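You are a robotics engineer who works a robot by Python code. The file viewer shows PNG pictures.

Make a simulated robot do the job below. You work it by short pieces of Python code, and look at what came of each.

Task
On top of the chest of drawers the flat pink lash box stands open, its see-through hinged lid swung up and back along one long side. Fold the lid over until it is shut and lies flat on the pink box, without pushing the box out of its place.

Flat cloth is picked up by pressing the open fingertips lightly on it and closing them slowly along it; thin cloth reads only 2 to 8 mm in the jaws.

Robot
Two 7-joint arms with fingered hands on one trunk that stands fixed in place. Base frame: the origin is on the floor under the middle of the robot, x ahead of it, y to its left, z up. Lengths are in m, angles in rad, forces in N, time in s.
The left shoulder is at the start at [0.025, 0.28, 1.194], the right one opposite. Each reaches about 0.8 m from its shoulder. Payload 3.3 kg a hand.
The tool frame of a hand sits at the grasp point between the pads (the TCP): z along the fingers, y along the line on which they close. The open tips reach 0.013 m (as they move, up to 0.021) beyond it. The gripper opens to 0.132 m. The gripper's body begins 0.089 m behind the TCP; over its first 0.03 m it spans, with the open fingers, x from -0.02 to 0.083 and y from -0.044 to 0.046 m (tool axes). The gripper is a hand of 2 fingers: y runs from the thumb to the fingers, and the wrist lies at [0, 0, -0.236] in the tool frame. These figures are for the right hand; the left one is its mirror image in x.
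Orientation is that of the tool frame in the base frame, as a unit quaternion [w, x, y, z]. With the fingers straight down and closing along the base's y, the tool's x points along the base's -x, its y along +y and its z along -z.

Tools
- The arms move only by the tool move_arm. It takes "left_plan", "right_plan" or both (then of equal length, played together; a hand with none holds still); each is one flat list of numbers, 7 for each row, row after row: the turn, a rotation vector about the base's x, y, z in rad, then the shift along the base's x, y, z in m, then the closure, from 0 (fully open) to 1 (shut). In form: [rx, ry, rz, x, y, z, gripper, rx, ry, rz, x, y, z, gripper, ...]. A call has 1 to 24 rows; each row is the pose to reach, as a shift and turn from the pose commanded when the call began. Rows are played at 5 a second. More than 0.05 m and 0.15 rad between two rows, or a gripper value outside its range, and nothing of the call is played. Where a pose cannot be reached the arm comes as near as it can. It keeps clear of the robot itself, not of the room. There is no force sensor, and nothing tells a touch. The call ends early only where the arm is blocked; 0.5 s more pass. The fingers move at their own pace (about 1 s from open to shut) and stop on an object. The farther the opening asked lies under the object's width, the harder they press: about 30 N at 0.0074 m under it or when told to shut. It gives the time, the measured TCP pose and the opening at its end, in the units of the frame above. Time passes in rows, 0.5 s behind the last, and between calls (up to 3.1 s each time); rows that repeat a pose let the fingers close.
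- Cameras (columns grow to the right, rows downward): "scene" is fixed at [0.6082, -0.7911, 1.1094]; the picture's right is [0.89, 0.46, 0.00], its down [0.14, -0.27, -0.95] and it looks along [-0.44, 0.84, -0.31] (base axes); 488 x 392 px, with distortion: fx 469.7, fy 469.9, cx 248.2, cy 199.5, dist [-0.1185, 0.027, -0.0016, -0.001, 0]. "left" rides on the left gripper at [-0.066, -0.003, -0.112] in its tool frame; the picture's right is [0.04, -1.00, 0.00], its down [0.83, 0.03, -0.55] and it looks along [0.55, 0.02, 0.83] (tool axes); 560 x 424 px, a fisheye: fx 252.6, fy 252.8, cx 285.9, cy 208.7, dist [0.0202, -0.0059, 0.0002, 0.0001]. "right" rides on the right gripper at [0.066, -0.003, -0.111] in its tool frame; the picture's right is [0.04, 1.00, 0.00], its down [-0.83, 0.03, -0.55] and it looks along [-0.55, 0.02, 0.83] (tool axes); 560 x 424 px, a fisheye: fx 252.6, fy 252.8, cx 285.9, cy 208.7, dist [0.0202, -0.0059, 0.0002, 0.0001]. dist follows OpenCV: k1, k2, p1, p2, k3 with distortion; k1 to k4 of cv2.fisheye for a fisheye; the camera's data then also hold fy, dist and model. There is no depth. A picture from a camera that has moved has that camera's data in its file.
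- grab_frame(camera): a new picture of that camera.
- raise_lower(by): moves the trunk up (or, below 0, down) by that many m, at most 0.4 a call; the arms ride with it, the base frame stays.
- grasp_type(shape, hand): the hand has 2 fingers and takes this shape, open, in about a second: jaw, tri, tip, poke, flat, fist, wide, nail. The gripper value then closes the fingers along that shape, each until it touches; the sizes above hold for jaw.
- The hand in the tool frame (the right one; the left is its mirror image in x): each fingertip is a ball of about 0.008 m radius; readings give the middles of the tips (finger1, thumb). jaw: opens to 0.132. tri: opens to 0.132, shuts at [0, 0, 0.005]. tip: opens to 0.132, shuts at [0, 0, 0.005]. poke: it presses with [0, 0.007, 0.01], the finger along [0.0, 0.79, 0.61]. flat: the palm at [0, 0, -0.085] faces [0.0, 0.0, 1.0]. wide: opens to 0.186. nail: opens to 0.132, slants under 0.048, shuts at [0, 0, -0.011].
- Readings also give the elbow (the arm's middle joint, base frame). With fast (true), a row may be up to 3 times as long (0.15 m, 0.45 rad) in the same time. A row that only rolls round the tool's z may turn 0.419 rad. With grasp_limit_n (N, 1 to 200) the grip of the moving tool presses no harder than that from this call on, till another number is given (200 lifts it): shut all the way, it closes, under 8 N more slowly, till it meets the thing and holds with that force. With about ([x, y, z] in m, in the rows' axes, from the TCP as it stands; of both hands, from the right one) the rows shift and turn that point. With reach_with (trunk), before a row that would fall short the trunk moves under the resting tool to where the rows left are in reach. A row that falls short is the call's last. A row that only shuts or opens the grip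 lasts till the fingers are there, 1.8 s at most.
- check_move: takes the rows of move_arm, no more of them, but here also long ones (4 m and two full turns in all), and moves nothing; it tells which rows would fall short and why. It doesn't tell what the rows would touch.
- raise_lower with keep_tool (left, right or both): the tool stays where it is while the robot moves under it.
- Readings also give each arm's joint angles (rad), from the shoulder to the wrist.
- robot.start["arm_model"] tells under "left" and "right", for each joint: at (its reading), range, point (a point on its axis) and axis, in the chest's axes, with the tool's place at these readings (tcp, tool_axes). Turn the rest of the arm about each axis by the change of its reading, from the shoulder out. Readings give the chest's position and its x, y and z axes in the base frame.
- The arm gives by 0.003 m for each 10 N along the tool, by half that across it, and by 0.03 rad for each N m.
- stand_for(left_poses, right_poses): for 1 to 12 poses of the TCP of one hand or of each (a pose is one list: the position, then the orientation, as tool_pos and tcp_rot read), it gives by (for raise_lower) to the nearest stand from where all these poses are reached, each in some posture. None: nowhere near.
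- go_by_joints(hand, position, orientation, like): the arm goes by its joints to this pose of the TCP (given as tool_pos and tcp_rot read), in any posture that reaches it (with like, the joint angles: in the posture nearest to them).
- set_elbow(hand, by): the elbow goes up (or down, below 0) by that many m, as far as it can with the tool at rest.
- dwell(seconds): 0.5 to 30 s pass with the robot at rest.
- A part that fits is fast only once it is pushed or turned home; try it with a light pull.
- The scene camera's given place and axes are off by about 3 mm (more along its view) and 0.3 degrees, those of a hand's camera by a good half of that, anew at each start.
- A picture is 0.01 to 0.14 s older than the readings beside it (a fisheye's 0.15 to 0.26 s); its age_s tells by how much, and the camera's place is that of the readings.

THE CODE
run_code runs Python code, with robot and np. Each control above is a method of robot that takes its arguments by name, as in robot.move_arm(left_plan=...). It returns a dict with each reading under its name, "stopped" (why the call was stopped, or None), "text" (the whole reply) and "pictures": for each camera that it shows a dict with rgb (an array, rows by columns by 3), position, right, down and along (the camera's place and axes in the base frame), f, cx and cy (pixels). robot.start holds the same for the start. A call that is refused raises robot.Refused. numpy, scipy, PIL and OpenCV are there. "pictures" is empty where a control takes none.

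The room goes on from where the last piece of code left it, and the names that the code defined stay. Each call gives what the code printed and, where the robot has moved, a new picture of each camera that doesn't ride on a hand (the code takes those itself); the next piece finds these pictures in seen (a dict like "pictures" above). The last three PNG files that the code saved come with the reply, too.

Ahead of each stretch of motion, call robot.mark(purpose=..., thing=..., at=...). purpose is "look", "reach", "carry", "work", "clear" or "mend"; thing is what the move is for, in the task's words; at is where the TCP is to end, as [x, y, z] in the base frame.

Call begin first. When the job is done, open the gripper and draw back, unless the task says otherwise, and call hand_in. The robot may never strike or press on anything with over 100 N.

Request:
begin()

```text
The code runs in /workdir/runs/start0.
t: 0.0
left_tool_pos: [0.2823, -0.0258, 1.0281]
left_tcp_rot: [-0.001, -0.001, 1.0, 0.001]
left_width: 0.1322
left_shape: jaw
left_fingertips: [[0.0001, 0.0742, 0.0046], [0.0004, -0.0749, 0.0051]]
left_joint angles: [2.122, -0.236, -1.546, 1.569, -1.461, 0.508, -1.302]
left_elbow: [0.2627, 0.1858, 1.3313]
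right_tool_pos: [0.2719, -0.388, 0.9297]
right_tcp_rot: [-0.002, 0.001, 1.0, 0.0]
right_width: 0.132
right_shape: jaw
right_fingertips: [[-0.0006, 0.0748, 0.0049], [0.0, -0.0742, 0.0056]]
right_joint angles: [2.171, 1.192, -2.065, 2.351, -1.463, 0.176, 1.117]
right_elbow: [0.1446, -0.5403, 1.2553]
trunk travel left (down, up): [-0.475, 0.286]
chest position: [0.0086, -0.0026, 1.1931]
chest axes: [[0.9996, 0.0001, -0.0289], [0.0, 1.0, 0.0023], [0.0289, -0.0023, 0.9996]]
at 0 s; pictures: scene
```

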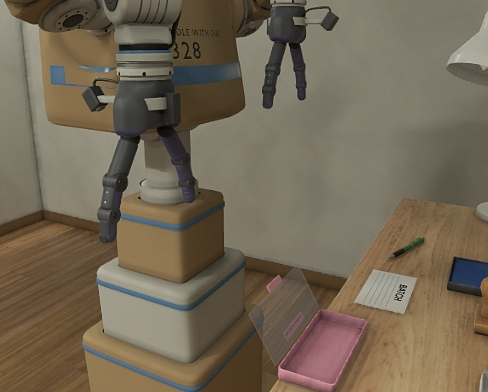

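```python
from PIL import Image
import cv2, json
print(robot.start.keys())
def info(p):
    return {k:(np.round(v,4).tolist() if isinstance(v,np.ndarray) and k!='rgb' else v) for k,v in p.items() if k!='rgb'}
P={}
for c in ['scene','left','right']:
    r=robot.grab_frame(camera=c)
    p=r['pictures'][c]; P[c]=p
    print(c,info(p))
    im=Image.fromarray(p['rgb'])
    im.resize((im.width*2,im.height*2),Image.LANCZOS).save(f'{c}0.png')
print(robot.start['arm_model'])
```

```text
dict_keys(['stopped', 'text', 't', 'left_tool_pos', 'left_tcp_rot', 'left_width', 'left_shape', 'left_fingertips', 'left_joint angles', 'left_elbow', 'right_tool_pos', 'right_tcp_rot', 'right_width', 'right_shape', 'right_fingertips', 'right_joint angles', 'right_elbow', 'trunk travel left (down, up)', 'chest position', 'chest axes', 'pictures', 'arm_model'])
scene {'position': [0.6082, -0.7911, 1.1094], 'right': [0.886, 0.4637, 0.0], 'down': [0.1433, -0.2738, -0.951], 'along': [-0.441, 0.8426, -0.3091], 'f': 469.7, 'cx': 248.2, 'cy': 199.5, 'fy': 469.9, 'dist': [-0.1185, 0.027, -0.0016, -0.001, 0.0], 'model': 'radial', 'age_s': 0.103}
left {'position': [0.3476, -0.0293, 1.1396], 'right': [-0.0406, -0.9992, -0.0025], 'down': [-0.8316, 0.0324, 0.5544], 'along': [-0.5539, 0.0245, -0.8322], 'f': 252.6, 'cx': 285.9, 'cy': 208.7, 'fy': 252.8, 'dist': [0.0202, -0.0059, 0.0002, 0.0001], 'model': 'fisheye', 'age_s': 0.216}
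right {'position': [0.2059, -0.3899, 1.0398], 'right': [-0.0406, 0.9992, 0.0004], 'down': [0.8331, 0.0336, 0.5522], 'along': [0.5517, 0.0226, -0.8337], 'f': 252.6, 'cx': 285.9, 'cy': 208.7, 'fy': 252.8, 'dist': [0.0202, -0.0059, 0.0002, 0.0001], 'model': 'fisheye', 'age_s': 0.224}
{'left': {'at': [2.12249, -0.23597, -1.54601, 1.5687, -1.46119, 0.50807, -1.30167], 'range': [[-1.15192, 2.96706], [-0.40143, 2.56563], [-2.56563, 2.56563], [0.03491, 2.51327], [-1.46608, 1.46608], [-2.00713, 2.00713], [-3.00197, 3.00197]], 'point': [[0.0164, 0.2169, 0.0004], [0.0164, 0.283, 0.0002], [0.0886, 0.2626, 0.045], [0.2511, 0.1877, 0.1467], [0.2329, -0.0115, 0.1417], [0.2679, -0.0208, 0.0809], [0.2696, -0.021, 0.0259]], 'axis': [[-0.0001, -1.0, 0.0023], [-0.5268, 0.002, 0.85], [-0.8264, 0.2327, -0.5127], [0.5217, -0.0261, -0.8528], [-0.8269, 0.2307, -0.5129], [0.2659, 0.964, 0.0048], [-0.0306, 0.0035, 0.9995]], 'slides': [False, False, False, False, False, False, False], 'tcp': [0.2752, -0.0217, -0.1553], 'tool_axes': [[-0.9995, 0.0001, -0.0306], [0.0002, 1.0, -0.0035], [0.0306, -0.0035, -0.9995]]}, 'right': {'at': [2.17189, 1.19206, -2.06403, 2.35061, -1.46224, 0.17541, 1.11701], 'range': [[-1.15192, 2.96706], [-0.40143, 2.56563], [-2.56563, 2.56563], [0.03491, 2.51327], [-1.46608, 1.46608], [-2.00713, 2.00713], [-3.00197, 3.00197]], 'point': [[0.0164, -0.2114, 0.0014], [0.0164, -0.2775, 0.0015], [0.0429, -0.3586, 0.02], [0.1316, -0.5387, 0.0654], [0.2469, -0.3757, 0.0521], [0.2601, -0.3814, -0.0172], [0.2618, -0.3816, -0.0722]], 'axis': [[-0.0001, -1.0, 0.0023], [0.568, -0.0019, -0.823], [0.3042, -0.9287, 0.2121], [-0.1382, 0.1773, 0.9744], [0.8791, -0.4312, 0.2031], [0.4386, 0.8986, 0.0099], [0.0305, -0.0039, -0.9995]], 'slides': [False, False, False, False, False, False, False], 'tcp':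 [0.2673, -0.3823, -0.2535], 'tool_axes': [[-0.9995, 0.0003, -0.0305], [0.0004, 1.0, -0.0039], [0.0305, -0.0039, -0.9995]]}}
at 0 s; pictures: scene0.png, left0.png, right0.png
```

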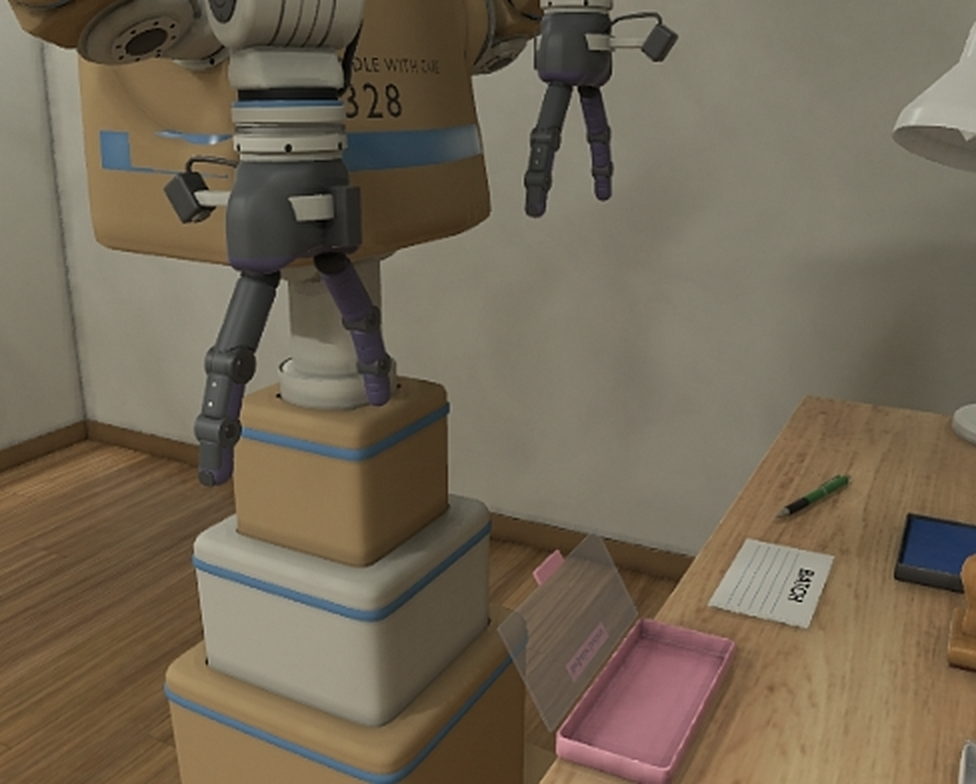

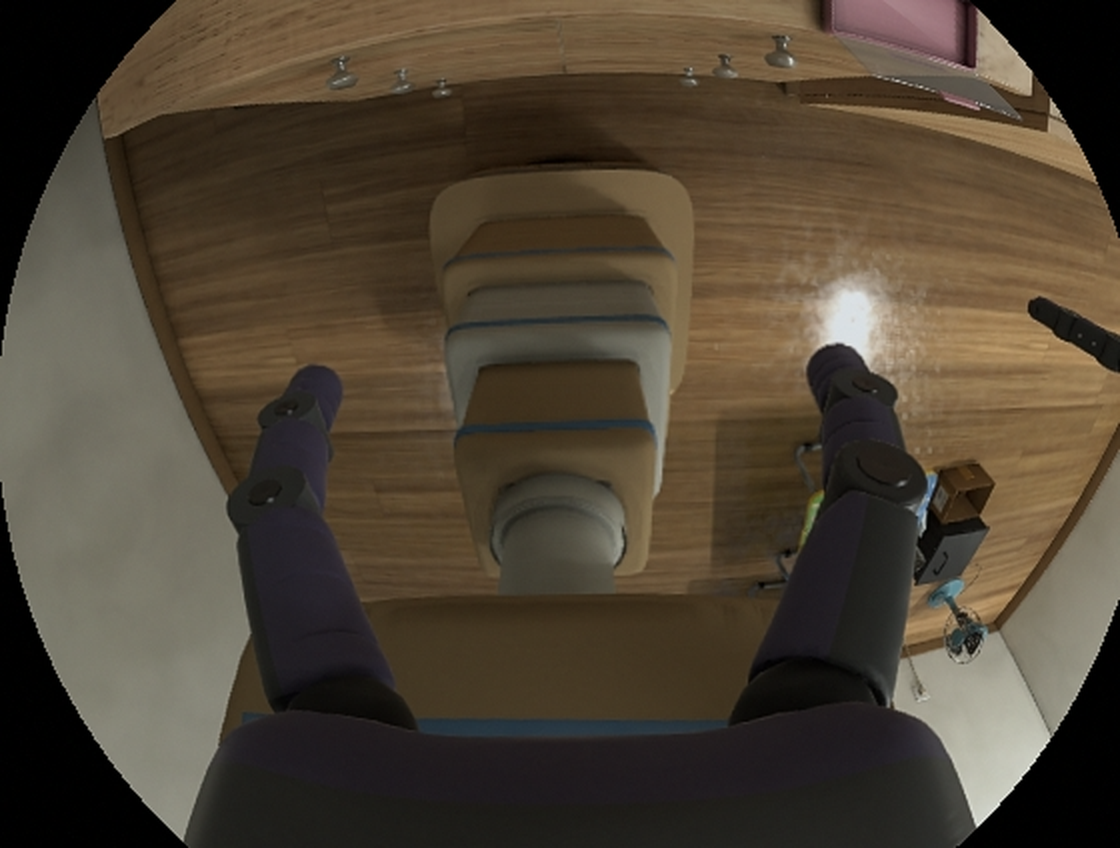

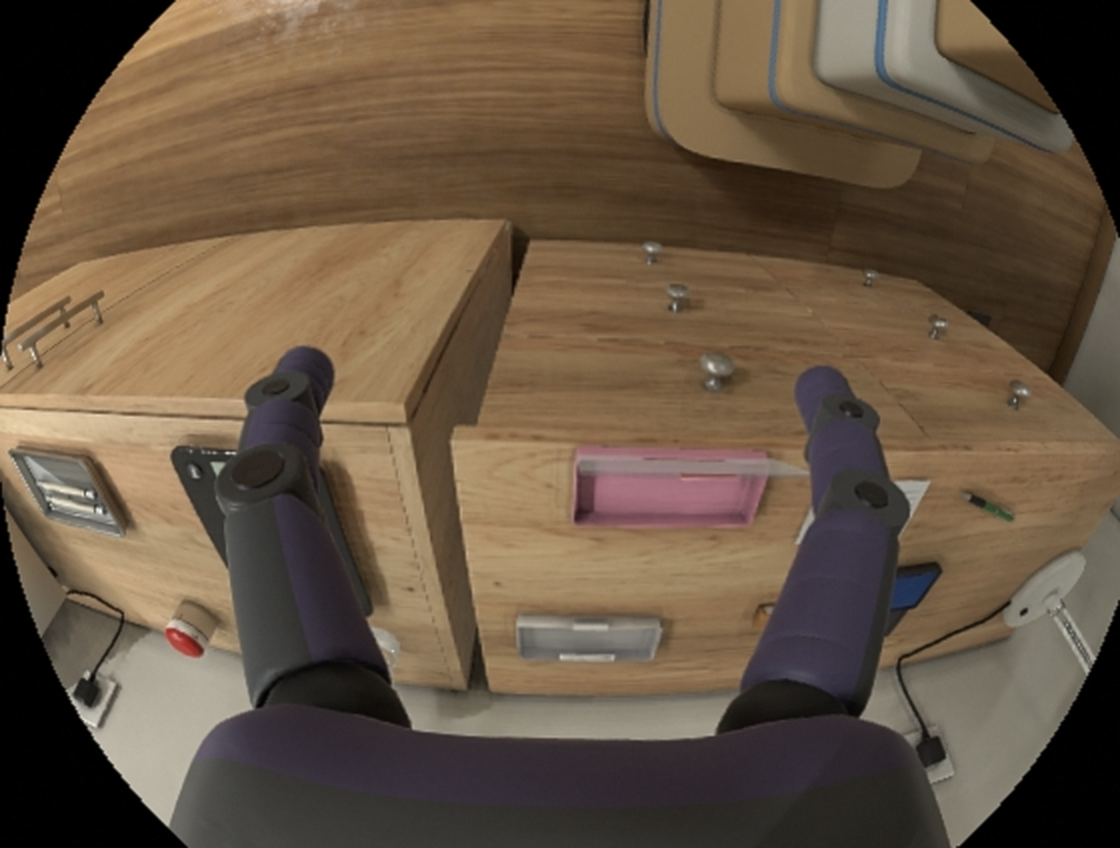

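```python
from PIL import ImageDraw
def crop(p,box,s,name,marks=None,grid=10):
    im=Image.fromarray(p['rgb']).crop(box)
    im=im.resize((im.width*s,im.height*s),Image.BICUBIC)
    d=ImageDraw.Draw(im)
    if grid:
        for u in range((box[0]//grid+1)*grid,box[2],grid):
            x=(u-box[0]+.5)*s; d.line([(x,0),(x,6)],fill='yellow'); d.text((x+2,6),str(u),fill='yellow')
        for v in range((box[1]//grid+1)*grid,box[3],grid):
            y=(v-box[1]+.5)*s; d.line([(0,y),(6,y)],fill='yellow'); d.text((8,y-5),str(v),fill='yellow')
    if marks is not None:
        for m in marks:
            x=(m[0]-box[0]+.5)*s;y=(m[1]-box[1]+.5)*s
            d.ellipse([x-3,y-3,x+3,y+3],outline='lime')
    im.save(name)
crop(P['scene'],(240,255,380,392),8,'a.png')
crop(P['right'],(270,205,420,280),8,'b.png')
crop(P['left'],(400,0,530,75),8,'c.png')
```

```text
at 0 s; pictures: a.png, b.png, c.png
```

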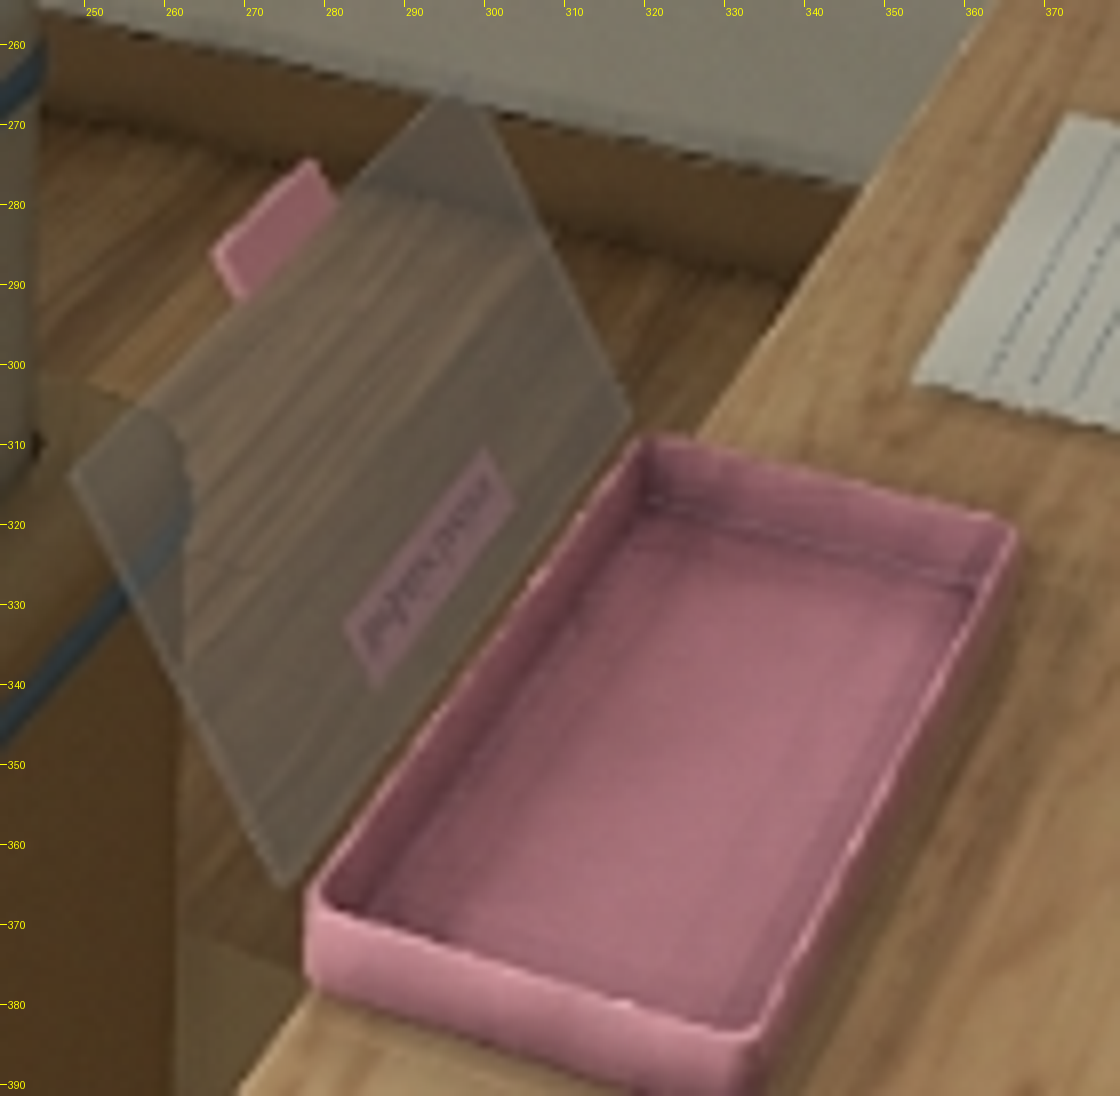

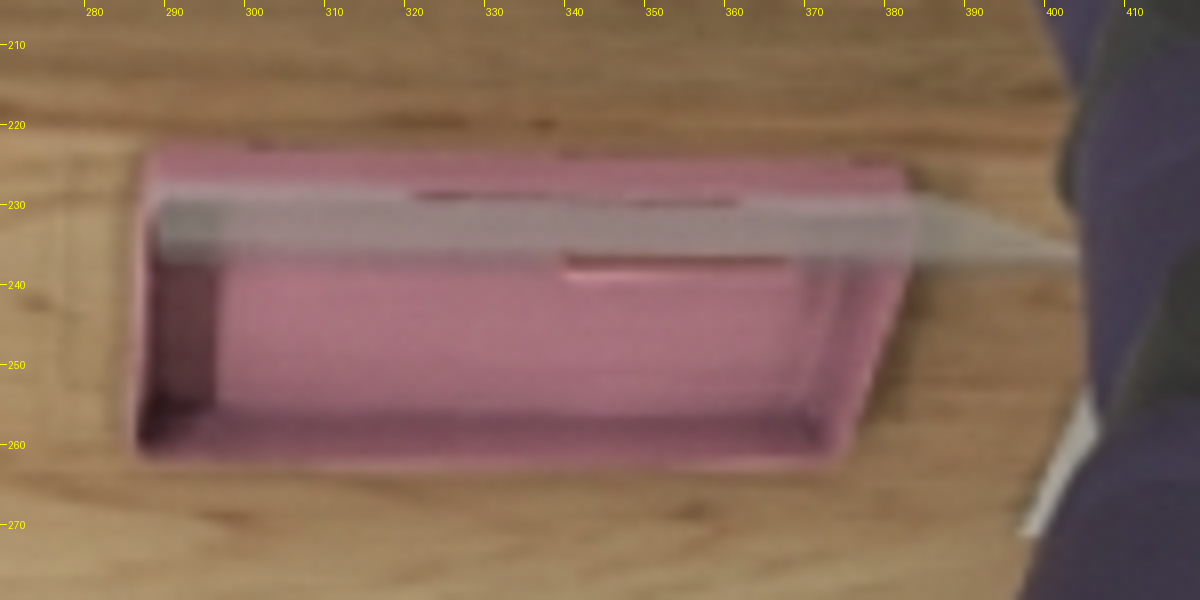

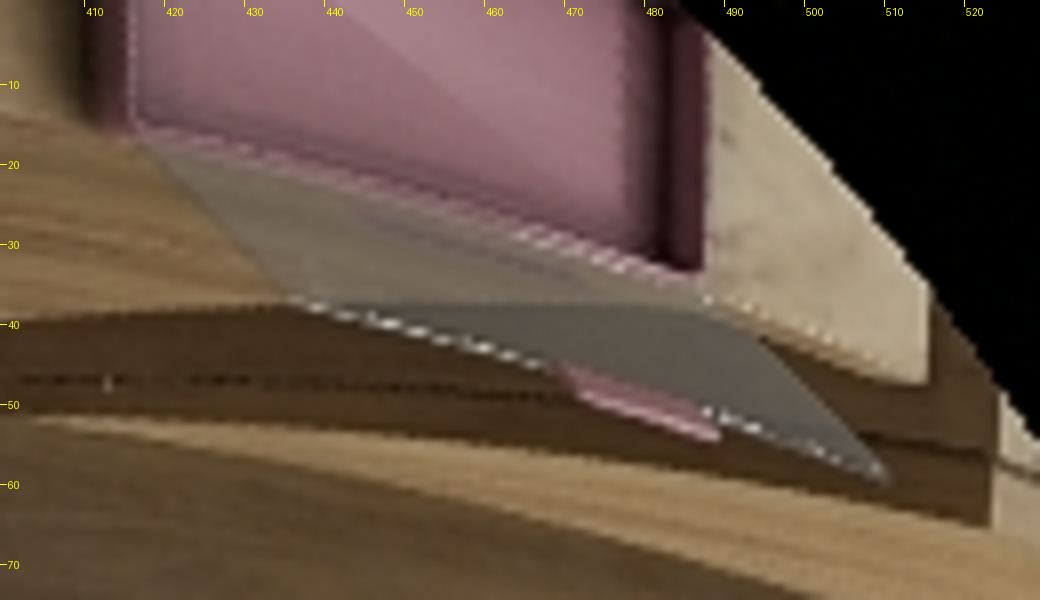

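```python
def KD(p):
    return np.array([[p['f'],0,p['cx']],[0,p['fy'],p['cy']],[0,0,1.]]),np.array(p['dist'],float)
def Rc(p): return np.array([p['right'],p['down'],p['along']],float).T
def ray(p,uv):
    K,D=KD(p); a=np.array(uv,float).reshape(1,1,2)
    n=(cv2.fisheye.undistortPoints(a,K,D) if p['model']=='fisheye' else cv2.undistortPoints(a,K,D)).ravel()
    d=Rc(p)@np.array([n[0],n[1],1]); return np.array(p['position'],float),d/np.linalg.norm(d)
def proj(p,X):
    K,D=KD(p); X=np.atleast_2d(np.array(X,float)); Y=(X-np.array(p['position']))@Rc(p)
    if p['model']=='fisheye':
        r=np.hypot(Y[:,0],Y[:,1]); th=np.arctan2(r,Y[:,2]); td=th*(1+D[0]*th**2+D[1]*th**4+D[2]*th**6+D[3]*th**8)
        return np.c_[K[0,0]*td*Y[:,0]/r+K[0,2],K[1,1]*td*Y[:,1]/r+K[1,2]]
    return cv2.projectPoints(Y.reshape(-1,1,3),np.zeros(3),np.zeros(3),K,D)[0].reshape(-1,2)
def tri(obs):
    A=np.zeros((3,3));b=np.zeros(3)
    for p,uv in obs:
        o,d=ray(p,uv);M=np.eye(3)-np.outer(d,d);A+=M;b+=M@o
    X=np.linalg.solve(A,b)
    return X,[np.round(proj(p,X)[0]-uv,1).tolist() for p,uv in obs]
def onz(p,uv,z):
    o,d=ray(p,uv);return o+d*(z-o[2])/d[2]
S=lambda x,y:(P['scene'],(240+x/8-.5,255+y/8-.5))
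Rr=lambda x,y:(P['right'],(270+x/8-.5,205+y/8-.5))
L=lambda x,y:(P['left'],(400+x/8-.5,y/8-.5))
pts={
'rim hinge near(-y)':[S(305,903),Rr(146,187),L(708,281)],
'rim hinge far(+y)':[S(645,430),Rr(917,205),L(131,130)],
'rim free near':[S(755,1043),Rr(130,464)],
'rim free far':[S(1025,524),Rr(845,468)],
'lid top near':[S(68,475),Rr(160,260),L(888,478)],
'lid top far':[S(466,80),L(288,298)],
'lid low near':[S(283,890),L(710,300)],
'lid low far':[S(632,412),L(138,148)],
'tab near':[S(211,252),Rr(565,278),L(718,438)],
'tab far':[S(314,159),Rr(800,280),L(578,397)],
'bottom hinge near':[S(306,982),Rr(150,145)],
}
for k,o in pts.items():
    X,e=tri(o);print(k,X.round(4),e)
```

```text
rim hinge near(-y) [ 0.4297 -0.3759  0.7547] [[0.0, 2.0], [1.5, 1.4], [0.6, 1.3]]
rim hinge far(+y) [ 0.4291 -0.2279  0.7542] [[-0.2, 1.9], [2.0, 0.7], [1.1, 0.4]]
rim free near [ 0.4973 -0.3773  0.7569] [[-1.1, 1.0], [0.6, 0.8]]
rim free far [ 0.4976 -0.2276  0.7561] [[-0.3, 0.5], [0.2, 0.4]]
lid top near [ 0.3918 -0.3761  0.8171] [[0.8, 1.6], [1.8, -0.0], [1.3, 1.1]]
lid top far [ 0.392  -0.2248  0.8168] [[0.5, 0.1], [0.2, 0.6]]
lid low near [ 0.4262 -0.3737  0.7569] [[0.8, 0.1], [0.2, 0.6]]
lid low far [ 0.4253 -0.2252  0.7586] [[-0.2, 0.0], [-0.0, -0.2]]
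tab near [ 0.3871 -0.3191  0.8249] [[0.7, 1.4], [1.6, -0.0], [1.2, 0.9]]
tab far [ 0.3874 -0.2833  0.8249] [[-0.2, 1.3], [1.6, 0.3], [0.9, 0.2]]
bottom hinge near [ 0.4289 -0.3763  0.742 ] [[-1.2, 0.8], [0.7, 0.9]]
at 0 s; pictures: none, as the robot has not moved
```

```python
from scipy.spatial.transform import Rotation as Rot
def q2R(q): return Rot.from_quat([q[1],q[2],q[3],q[0]])
H=np.array([0.427,-0.301,0.7565])
R0=Rot.from_quat([0,1,0,0])
def Rt(a): return Rot.from_rotvec([0,-a,0])*R0
def ball(th,r,off=0.009):
    t=np.radians(th)
    return H+r*np.array([np.cos(t),0,np.sin(t)])+off*np.array([-np.sin(t),0,np.cos(t)])
def tcp_of(b,a): return b-Rt(a).apply([0,0,0.005])
cur_p=np.array(robot.start['right_tool_pos']);cur_R=q2R(robot.start['right_tcp_rot'])
def rows(poses,p0,Rr0):
    out=[]
    for p,Rm,g in poses:
        out+=list((Rm*Rr0.inv()).as_rotvec())+list(np.array(p)-p0)+[g]
    return [float(v) for v in out]
for a in (0.0,0.35,0.55):
    ps=[(tcp_of(ball(th,0.06),a),Rt(a),1.0) for th in (135,120,90,60,30,0)]
    r=robot.check_move(right_plan=rows(ps,cur_p,cur_R))
    print(a,r['text'])
# chest edge, table height
for uv in [(326.5,307.5),(269.5,390.5),(362,255)]:
    print(onz(P['scene'],uv,0.741).round(4))
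for uv in [(280,220),(400,224)]:
    print(onz(P['right'],uv,0.741).round(4))
```

```text
0.0 every row is in reach
right fingertips at the last pose, as now bent (base frame): [[0.486, -0.225, 0.766], [0.486, -0.373, 0.766]]
0.35 every row is in reach
right fingertips at the last pose, as now bent (base frame): [[0.486, -0.225, 0.766], [0.486, -0.373, 0.766]]
0.55 every row is in reach
right fingertips at the last pose, as now bent (base frame): [[0.486, -0.225, 0.766], [0.486, -0.373, 0.766]]
[ 0.4287 -0.1955  0.741 ]
[ 0.4302 -0.3986  0.741 ]
[0.4277 0.0138 0.741 ]
[ 0.4238 -0.3896  0.741 ]
[ 0.4254 -0.1996  0.741 ]
at 0 s; pictures: scene
```

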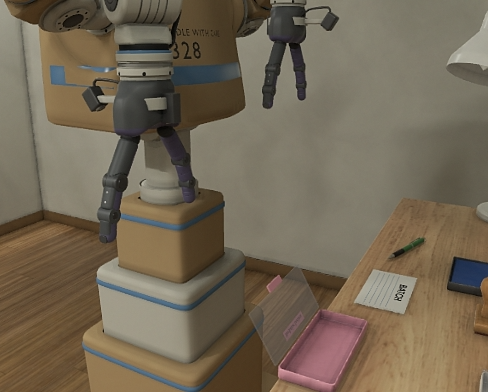

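```python
def tips(r,h='right'):
    return np.array(r[h+'_tool_pos'])+q2R(r[h+'_tcp_rot']).apply(np.array(r[h+'_fingertips']))
tp=np.r_[tips(robot.start),tips(robot.start,'left')]
m=proj(P['scene'],tp);print(m)
crop(P['scene'],(90,165,210,255),8,'a.png',m)
crop(P['scene'],(250,70,320,120),10,'b.png',m)
m=proj(P['right'],tp[:2]);print(m)
crop(P['right'],(120,160,450,230),3,'c.png',m)
```

```text
[[189.76691621 196.87994879]
 [108.04487193 235.9617285 ]
 [301.4822733   95.74238188]
 [267.54884872 104.04685359]]
[[413.39233363 199.48716012]
 [154.32325289 188.54000296]]
at 0 s; pictures: a.png, b.png, c.png
```

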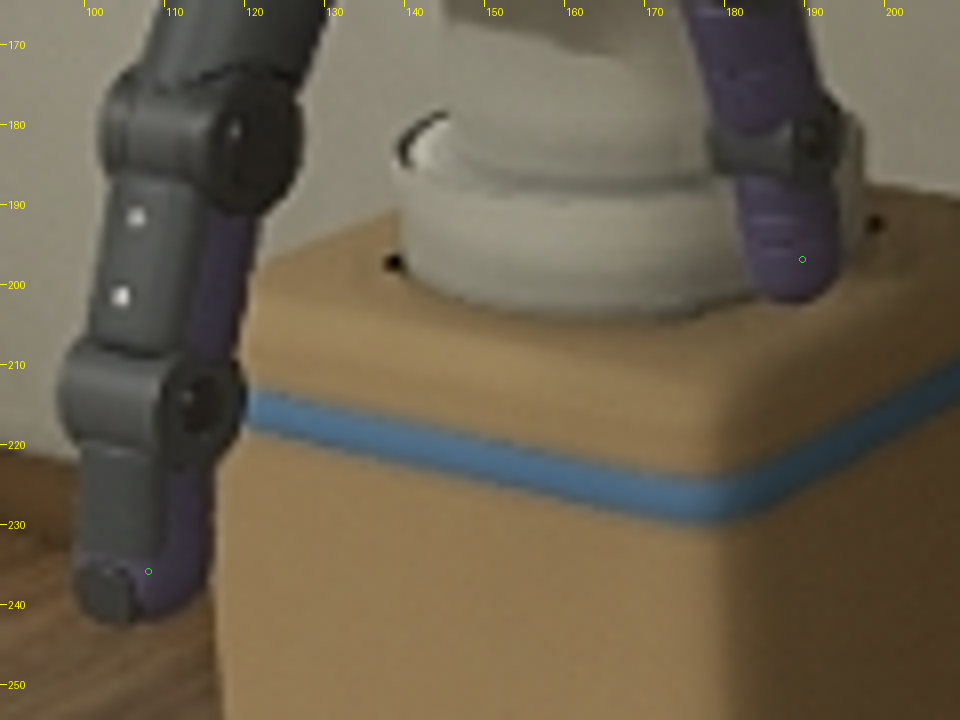

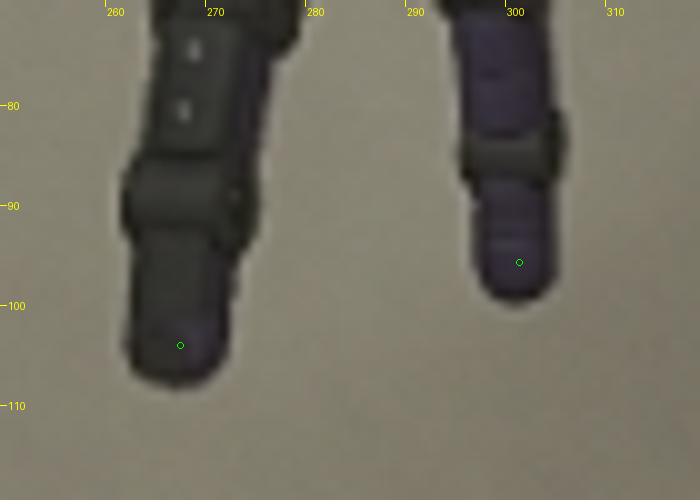

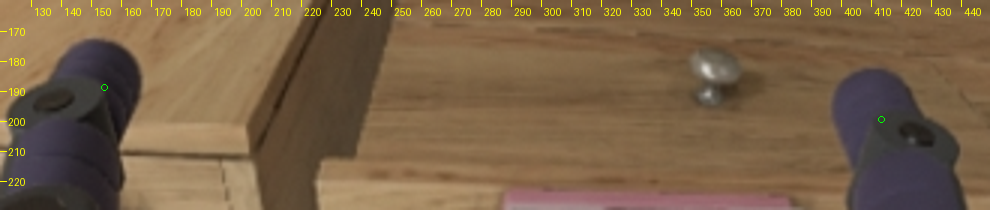

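```python
from scipy.spatial.transform import Slerp
A=0.55
def ease(s): return s*s*(3-2*s)
b0=ball(120,0.066,0.021); p1=tcp_of(b0,A); print(b0,p1)
sl=Slerp([0,1],Rot.concatenate([cur_R,Rt(A)]))
N=9
ps=[(cur_p+(p1-cur_p)*ease(i/N),sl(ease(i/N)),min(1,i/6)) for i in range(1,N+1)]
robot.mark(purpose='reach',thing='see-through hinged lid of the pink lash box',at=p1.tolist())
r=robot.move_arm(right_plan=rows(ps,cur_p,cur_R))
print(r['text'])
cmd_p,cmd_R=p1.copy(),Rt(A)
print(tips(r))
P1={c:robot.grab_frame(camera=c)['pictures'][c] for c in ['scene','right','left']}
crop(P1['scene'],(220,235,380,392),6,'a.png',proj(P1['scene'],tips(r)))
crop(P1['right'],(0,0,560,424),2,'b.png',proj(P1['right'],tips(r)),grid=50)
crop(P1['left'],(400,0,540,100),8,'c.png',proj(P1['left'],tips(r)))
```

```text
[ 0.37581347 -0.301       0.80315768] [ 0.37320003 -0.301       0.8074203 ]
t: 3.1
left_tool_pos: [0.2819, -0.0256, 1.028]
left_tcp_rot: [-0.001, -0.001, 1.0, 0.001]
left_width: 0.1322
left_shape: jaw
left_fingertips: [[0.0001, 0.0742, 0.0046], [0.0004, -0.0749, 0.0051]]
left_joint angles: [2.11, -0.239, -1.552, 1.574, -1.456, 0.497, -1.295]
left_elbow: [0.263, 0.1814, 1.3326]
right_tool_pos: [0.3727, -0.2991, 0.8061]
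right_tcp_rot: [0.273, 0.001, 0.962, 0.001]
right_width: 0.0302
right_shape: jaw
right_fingertips: [[-0.0006, 0.0201, 0.0053], [0.0, -0.0277, 0.0049]]
right_joint angles: [1.531, 0.901, -2.149, 2.257, -0.812, -0.932, 1.087]
right_elbow: [0.2205, -0.49, 1.1685]
right joints allow a turn about the tool's z of: [1.92, -4.189]
trunk travel left (down, up): [-0.475, 0.286]
chest position: [0.0097, -0.0029, 1.1983]
chest axes: [[0.9996, 0.0, -0.0279], [0.0, 1.0, 0.0019], [0.0279, -0.0019, 0.9996]]
[[ 0.37602218 -0.27899426  0.80195484]
 [ 0.37523564 -0.32679314  0.80186199]]
at 4 s; pictures: scene, a.png, b.png, c.png
```

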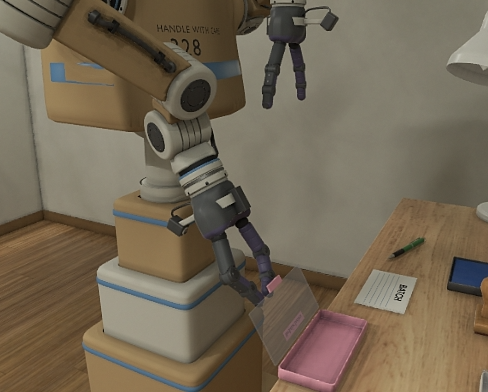

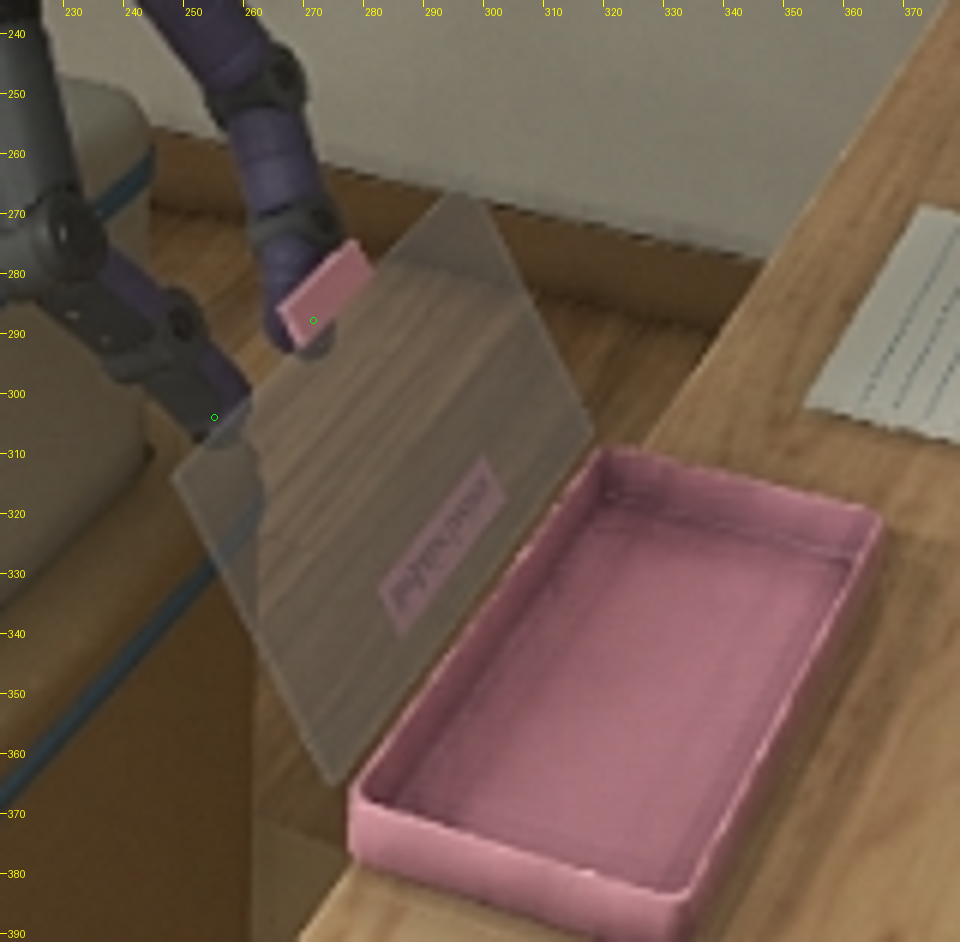

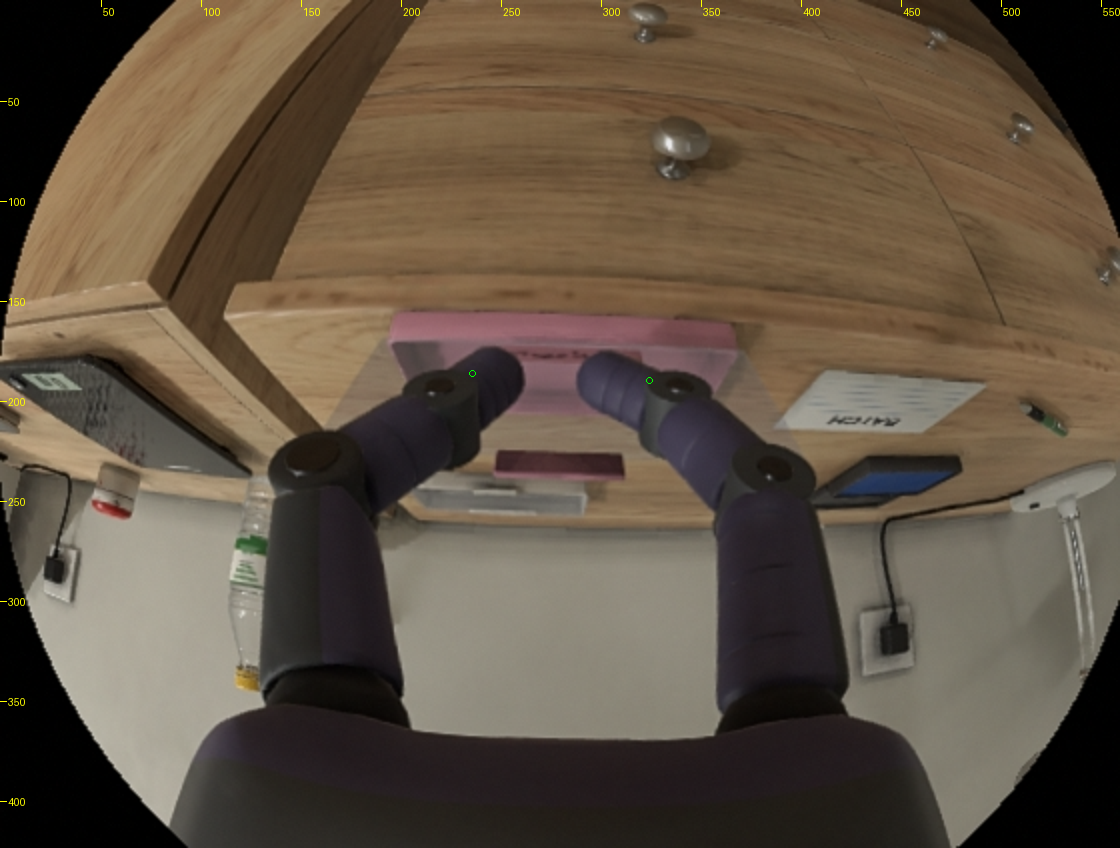

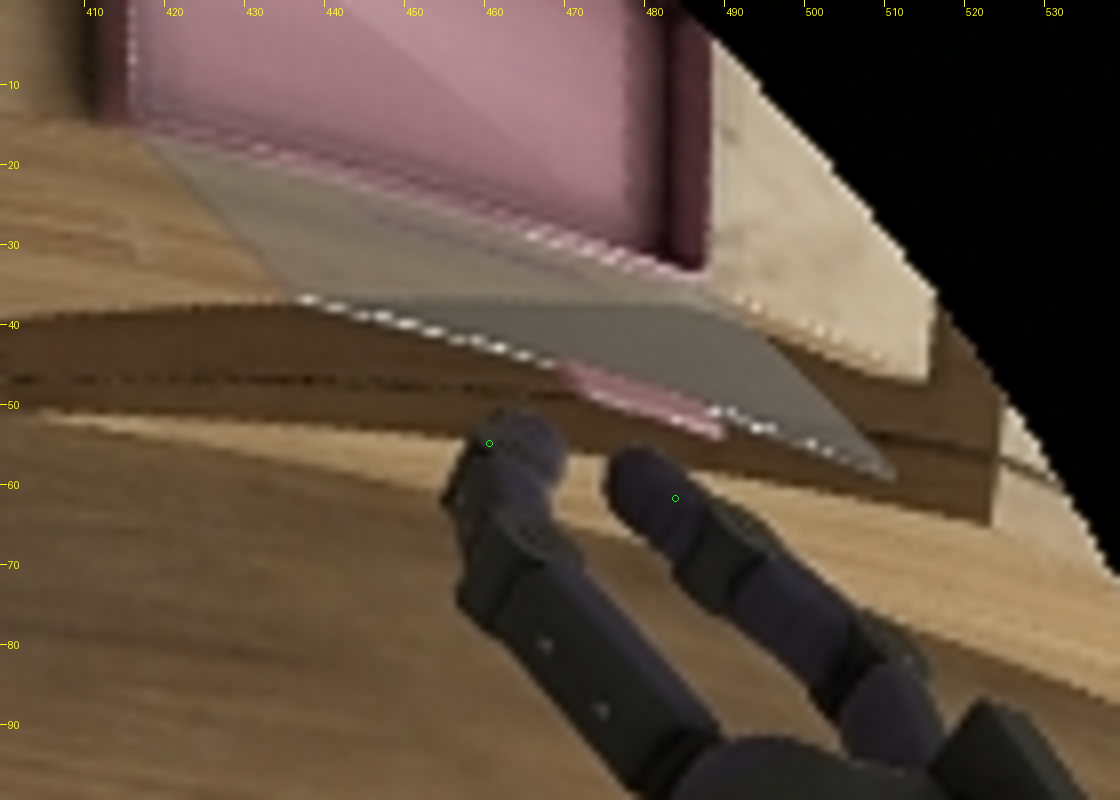

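```python
P1={}
for c in ['scene','right','left']:
    r=robot.grab_frame(camera=c);P1[c]=r['pictures'][c]
print(r['text'])
print(info(P1['right']))
def boxpts(x0=0.429,x1=0.498,y0=-0.376,y1=-0.226,zb=0.741,zt=0.755):
    return np.array([[x,y,z] for x in(x0,x1) for y in (y0,y1) for z in (zb,zt)])
tab=np.array([[0.3871,-0.3191,0.8249],[0.3874,-0.2833,0.8249]])
crop(P1['right'],(180,140,400,260),5,'b.png',proj(P1['right'],np.r_[boxpts(),tab]))
crop(P1['scene'],(220,235,380,392),6,'a.png',proj(P1['scene'],np.r_[boxpts(),tab]))
```

```text
taken
{'position': [0.258, -0.3027, 0.8684], 'right': [-0.0352, 0.9992, -0.0179], 'down': [0.4178, 0.031, 0.9079], 'along': [0.9079, 0.0245, -0.4186], 'f': 252.6, 'cx': 285.9, 'cy': 208.7, 'fy': 252.8, 'dist': [0.0202, -0.0059, 0.0002, 0.0001], 'model': 'fisheye', 'age_s': 0.212}
at 4 s; pictures: b.png, a.png
```

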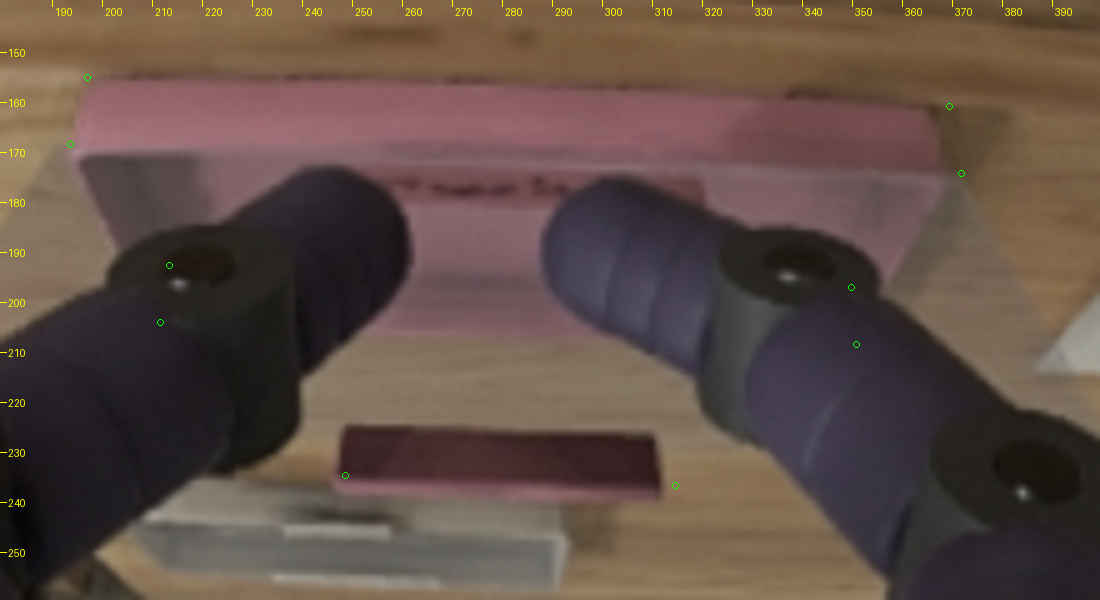

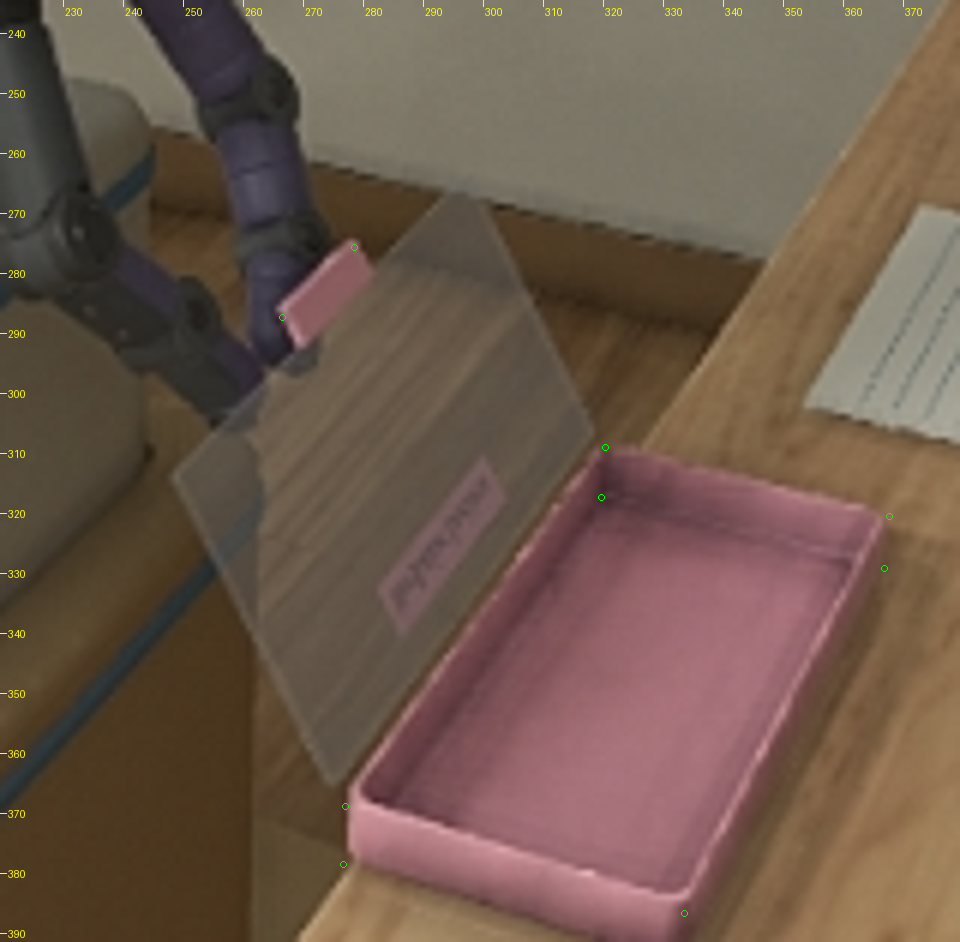

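```python
H=np.array([0.427,-0.301,0.7575])
seq=[(120,0.066,0.016),(120,0.066,0.010),(115,0.066,0.009),(109,0.0655,0.009),(102,0.065,0.009),(95,0.0645,0.009),(88,0.064,0.009),(82,0.0635,0.009)]
ps=[(tcp_of(ball(*s),A),Rt(A),1.0) for s in seq]
robot.mark(purpose='work',thing='see-through hinged lid of the pink lash box',at=ps[-1][0].tolist())
r=robot.move_arm(right_plan=rows(ps,cmd_p,cmd_R))
cmd_p=ps[-1][0].copy();print(cmd_p)
print(r['text']);print(tips(r))
P2={c:robot.grab_frame(camera=c)['pictures'][c] for c in ['scene','right','left']}
crop(P2['scene'],(220,235,380,392),6,'a.png',proj(P2['scene'],np.r_[boxpts(),tips(r)]))
crop(P2['right'],(130,80,450,300),3,'b.png',proj(P2['right'],boxpts()),grid=50)
crop(P2['left'],(400,0,540,100),8,'c.png',proj(P2['left'],tips(r)))
```

```text
[ 0.42431164 -0.301       0.8258972 ]
t: 5.9
left_tool_pos: [0.2819, -0.0257, 1.028]
left_tcp_rot: [-0.001, -0.001, 1.0, 0.001]
left_width: 0.1322
left_shape: jaw
left_fingertips: [[0.0001, 0.0742, 0.0046], [0.0004, -0.0749, 0.0051]]
left_joint angles: [2.11, -0.239, -1.552, 1.574, -1.456, 0.497, -1.293]
left_elbow: [0.263, 0.1814, 1.3326]
right_tool_pos: [0.424, -0.2978, 0.8261]
right_tcp_rot: [0.273, 0.001, 0.962, 0.001]
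right_width: 0.0
right_shape: jaw
right_fingertips: [[-0.0001, 0.0035, 0.0054], [0.0006, -0.0062, 0.0039]]
right_joint angles: [1.6, 0.859, -2.077, 2.115, -0.866, -0.756, 1.07]
right_elbow: [0.2324, -0.4841, 1.1875]
right joints allow a turn about the tool's z of: [1.92, -4.189]
trunk travel left (down, up): [-0.48, 0.281]
chest position: [0.01, -0.003, 1.1983]
chest axes: [[0.9996, 0.0, -0.0282], [0.0, 1.0, 0.0019], [0.0282, -0.0019, 0.9996]]
[[ 0.42692636 -0.29429282  0.82156612]
 [ 0.42552944 -0.30399312  0.82245088]]
at 6 s; pictures: scene, a.png, b.png, c.png
```

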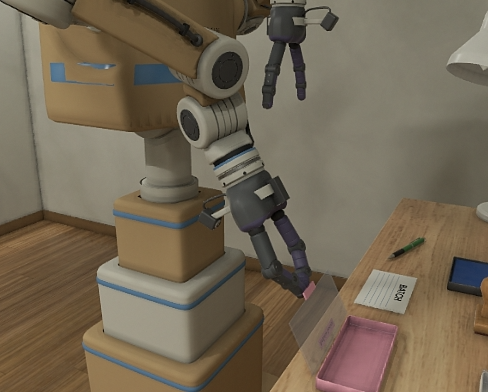

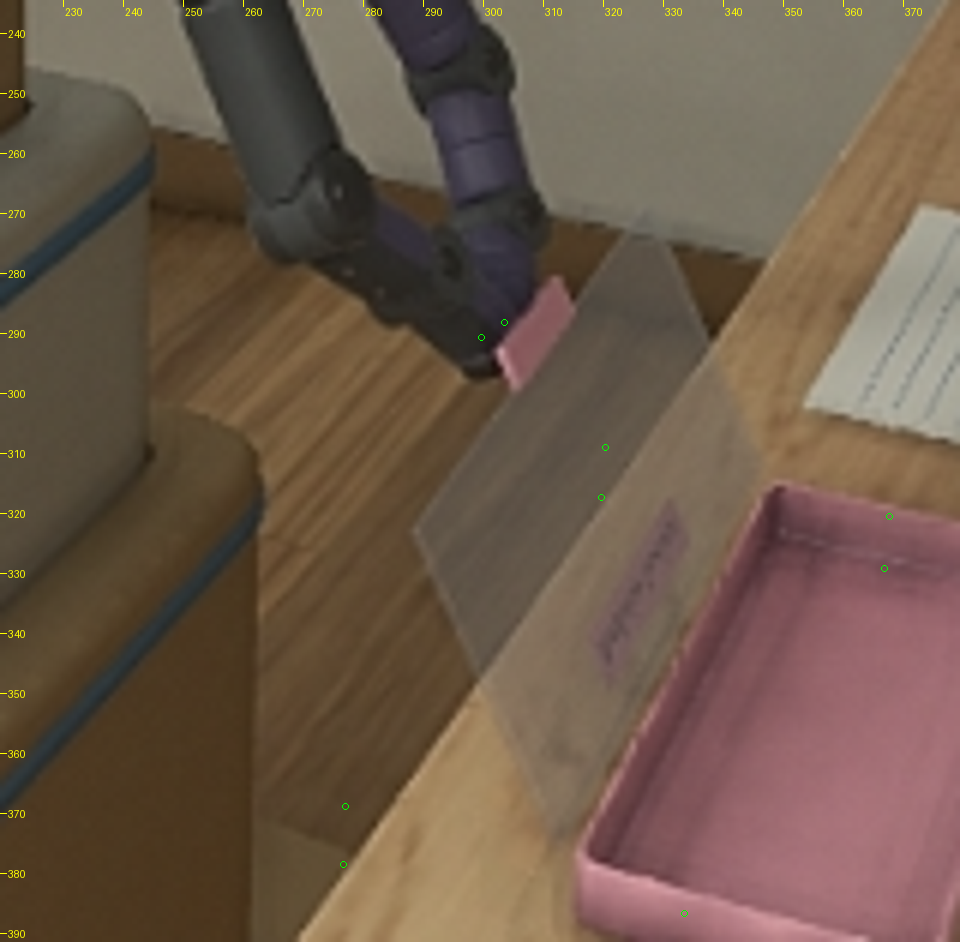

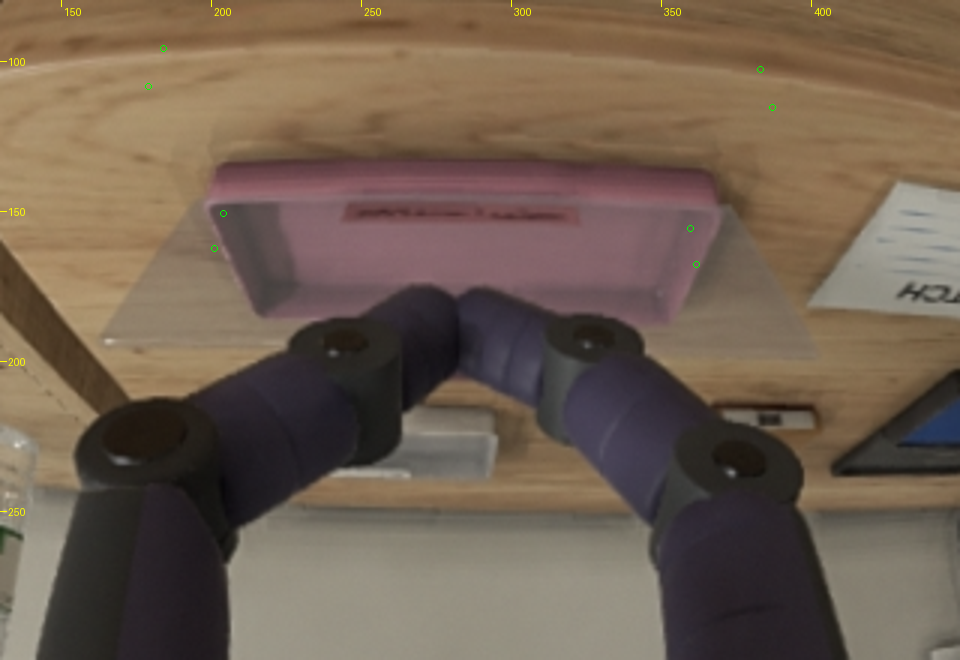

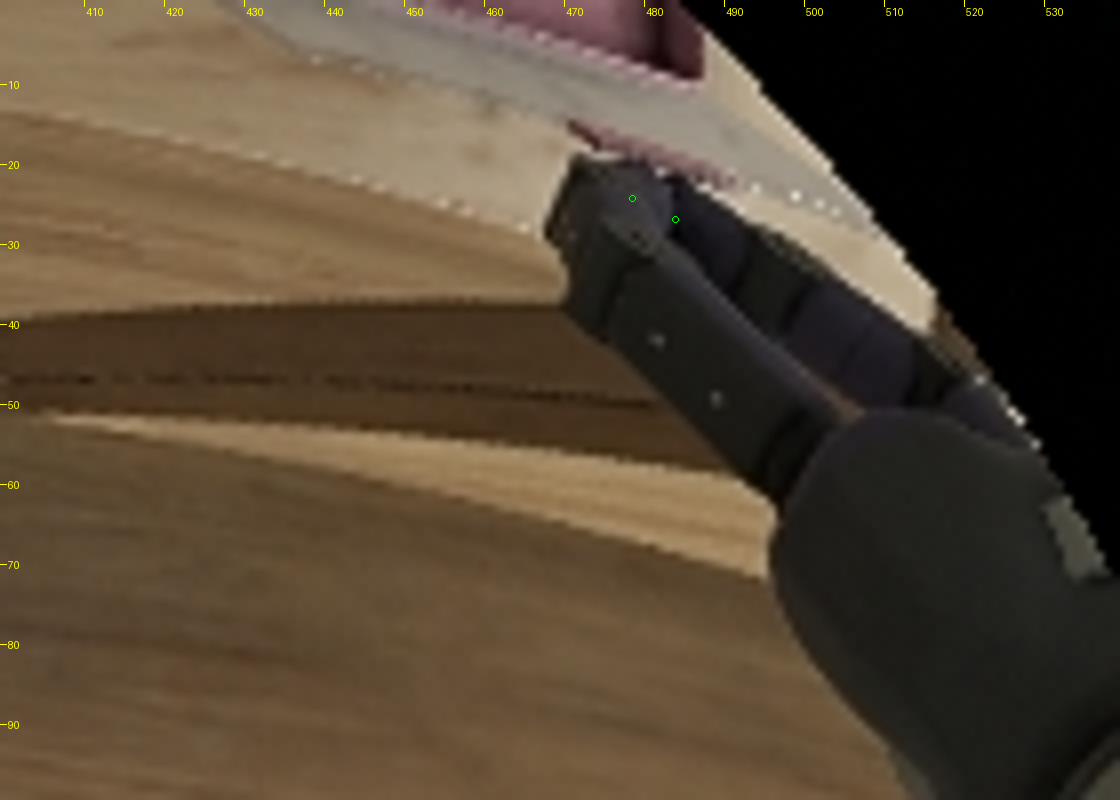

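```python
crop(P2['scene'],(275,255,415,392),8,'a.png')
crop(P2['right'],(150,110,410,220),4,'b.png')
crop(P2['left'],(410,0,530,50),9,'c.png')
print(info(P2['right']))
```

```text
{'position': [0.3099, -0.3004, 0.8869], 'right': [-0.0328, 0.9992, -0.02], 'down': [0.4196, 0.0319, 0.9071], 'along': [0.9071, 0.0214, -0.4204], 'f': 252.6, 'cx': 285.9, 'cy': 208.7, 'fy': 252.8, 'dist': [0.0202, -0.0059, 0.0002, 0.0001], 'model': 'fisheye', 'age_s': 0.231}
at 6 s; pictures: a.png, b.png, c.png
```

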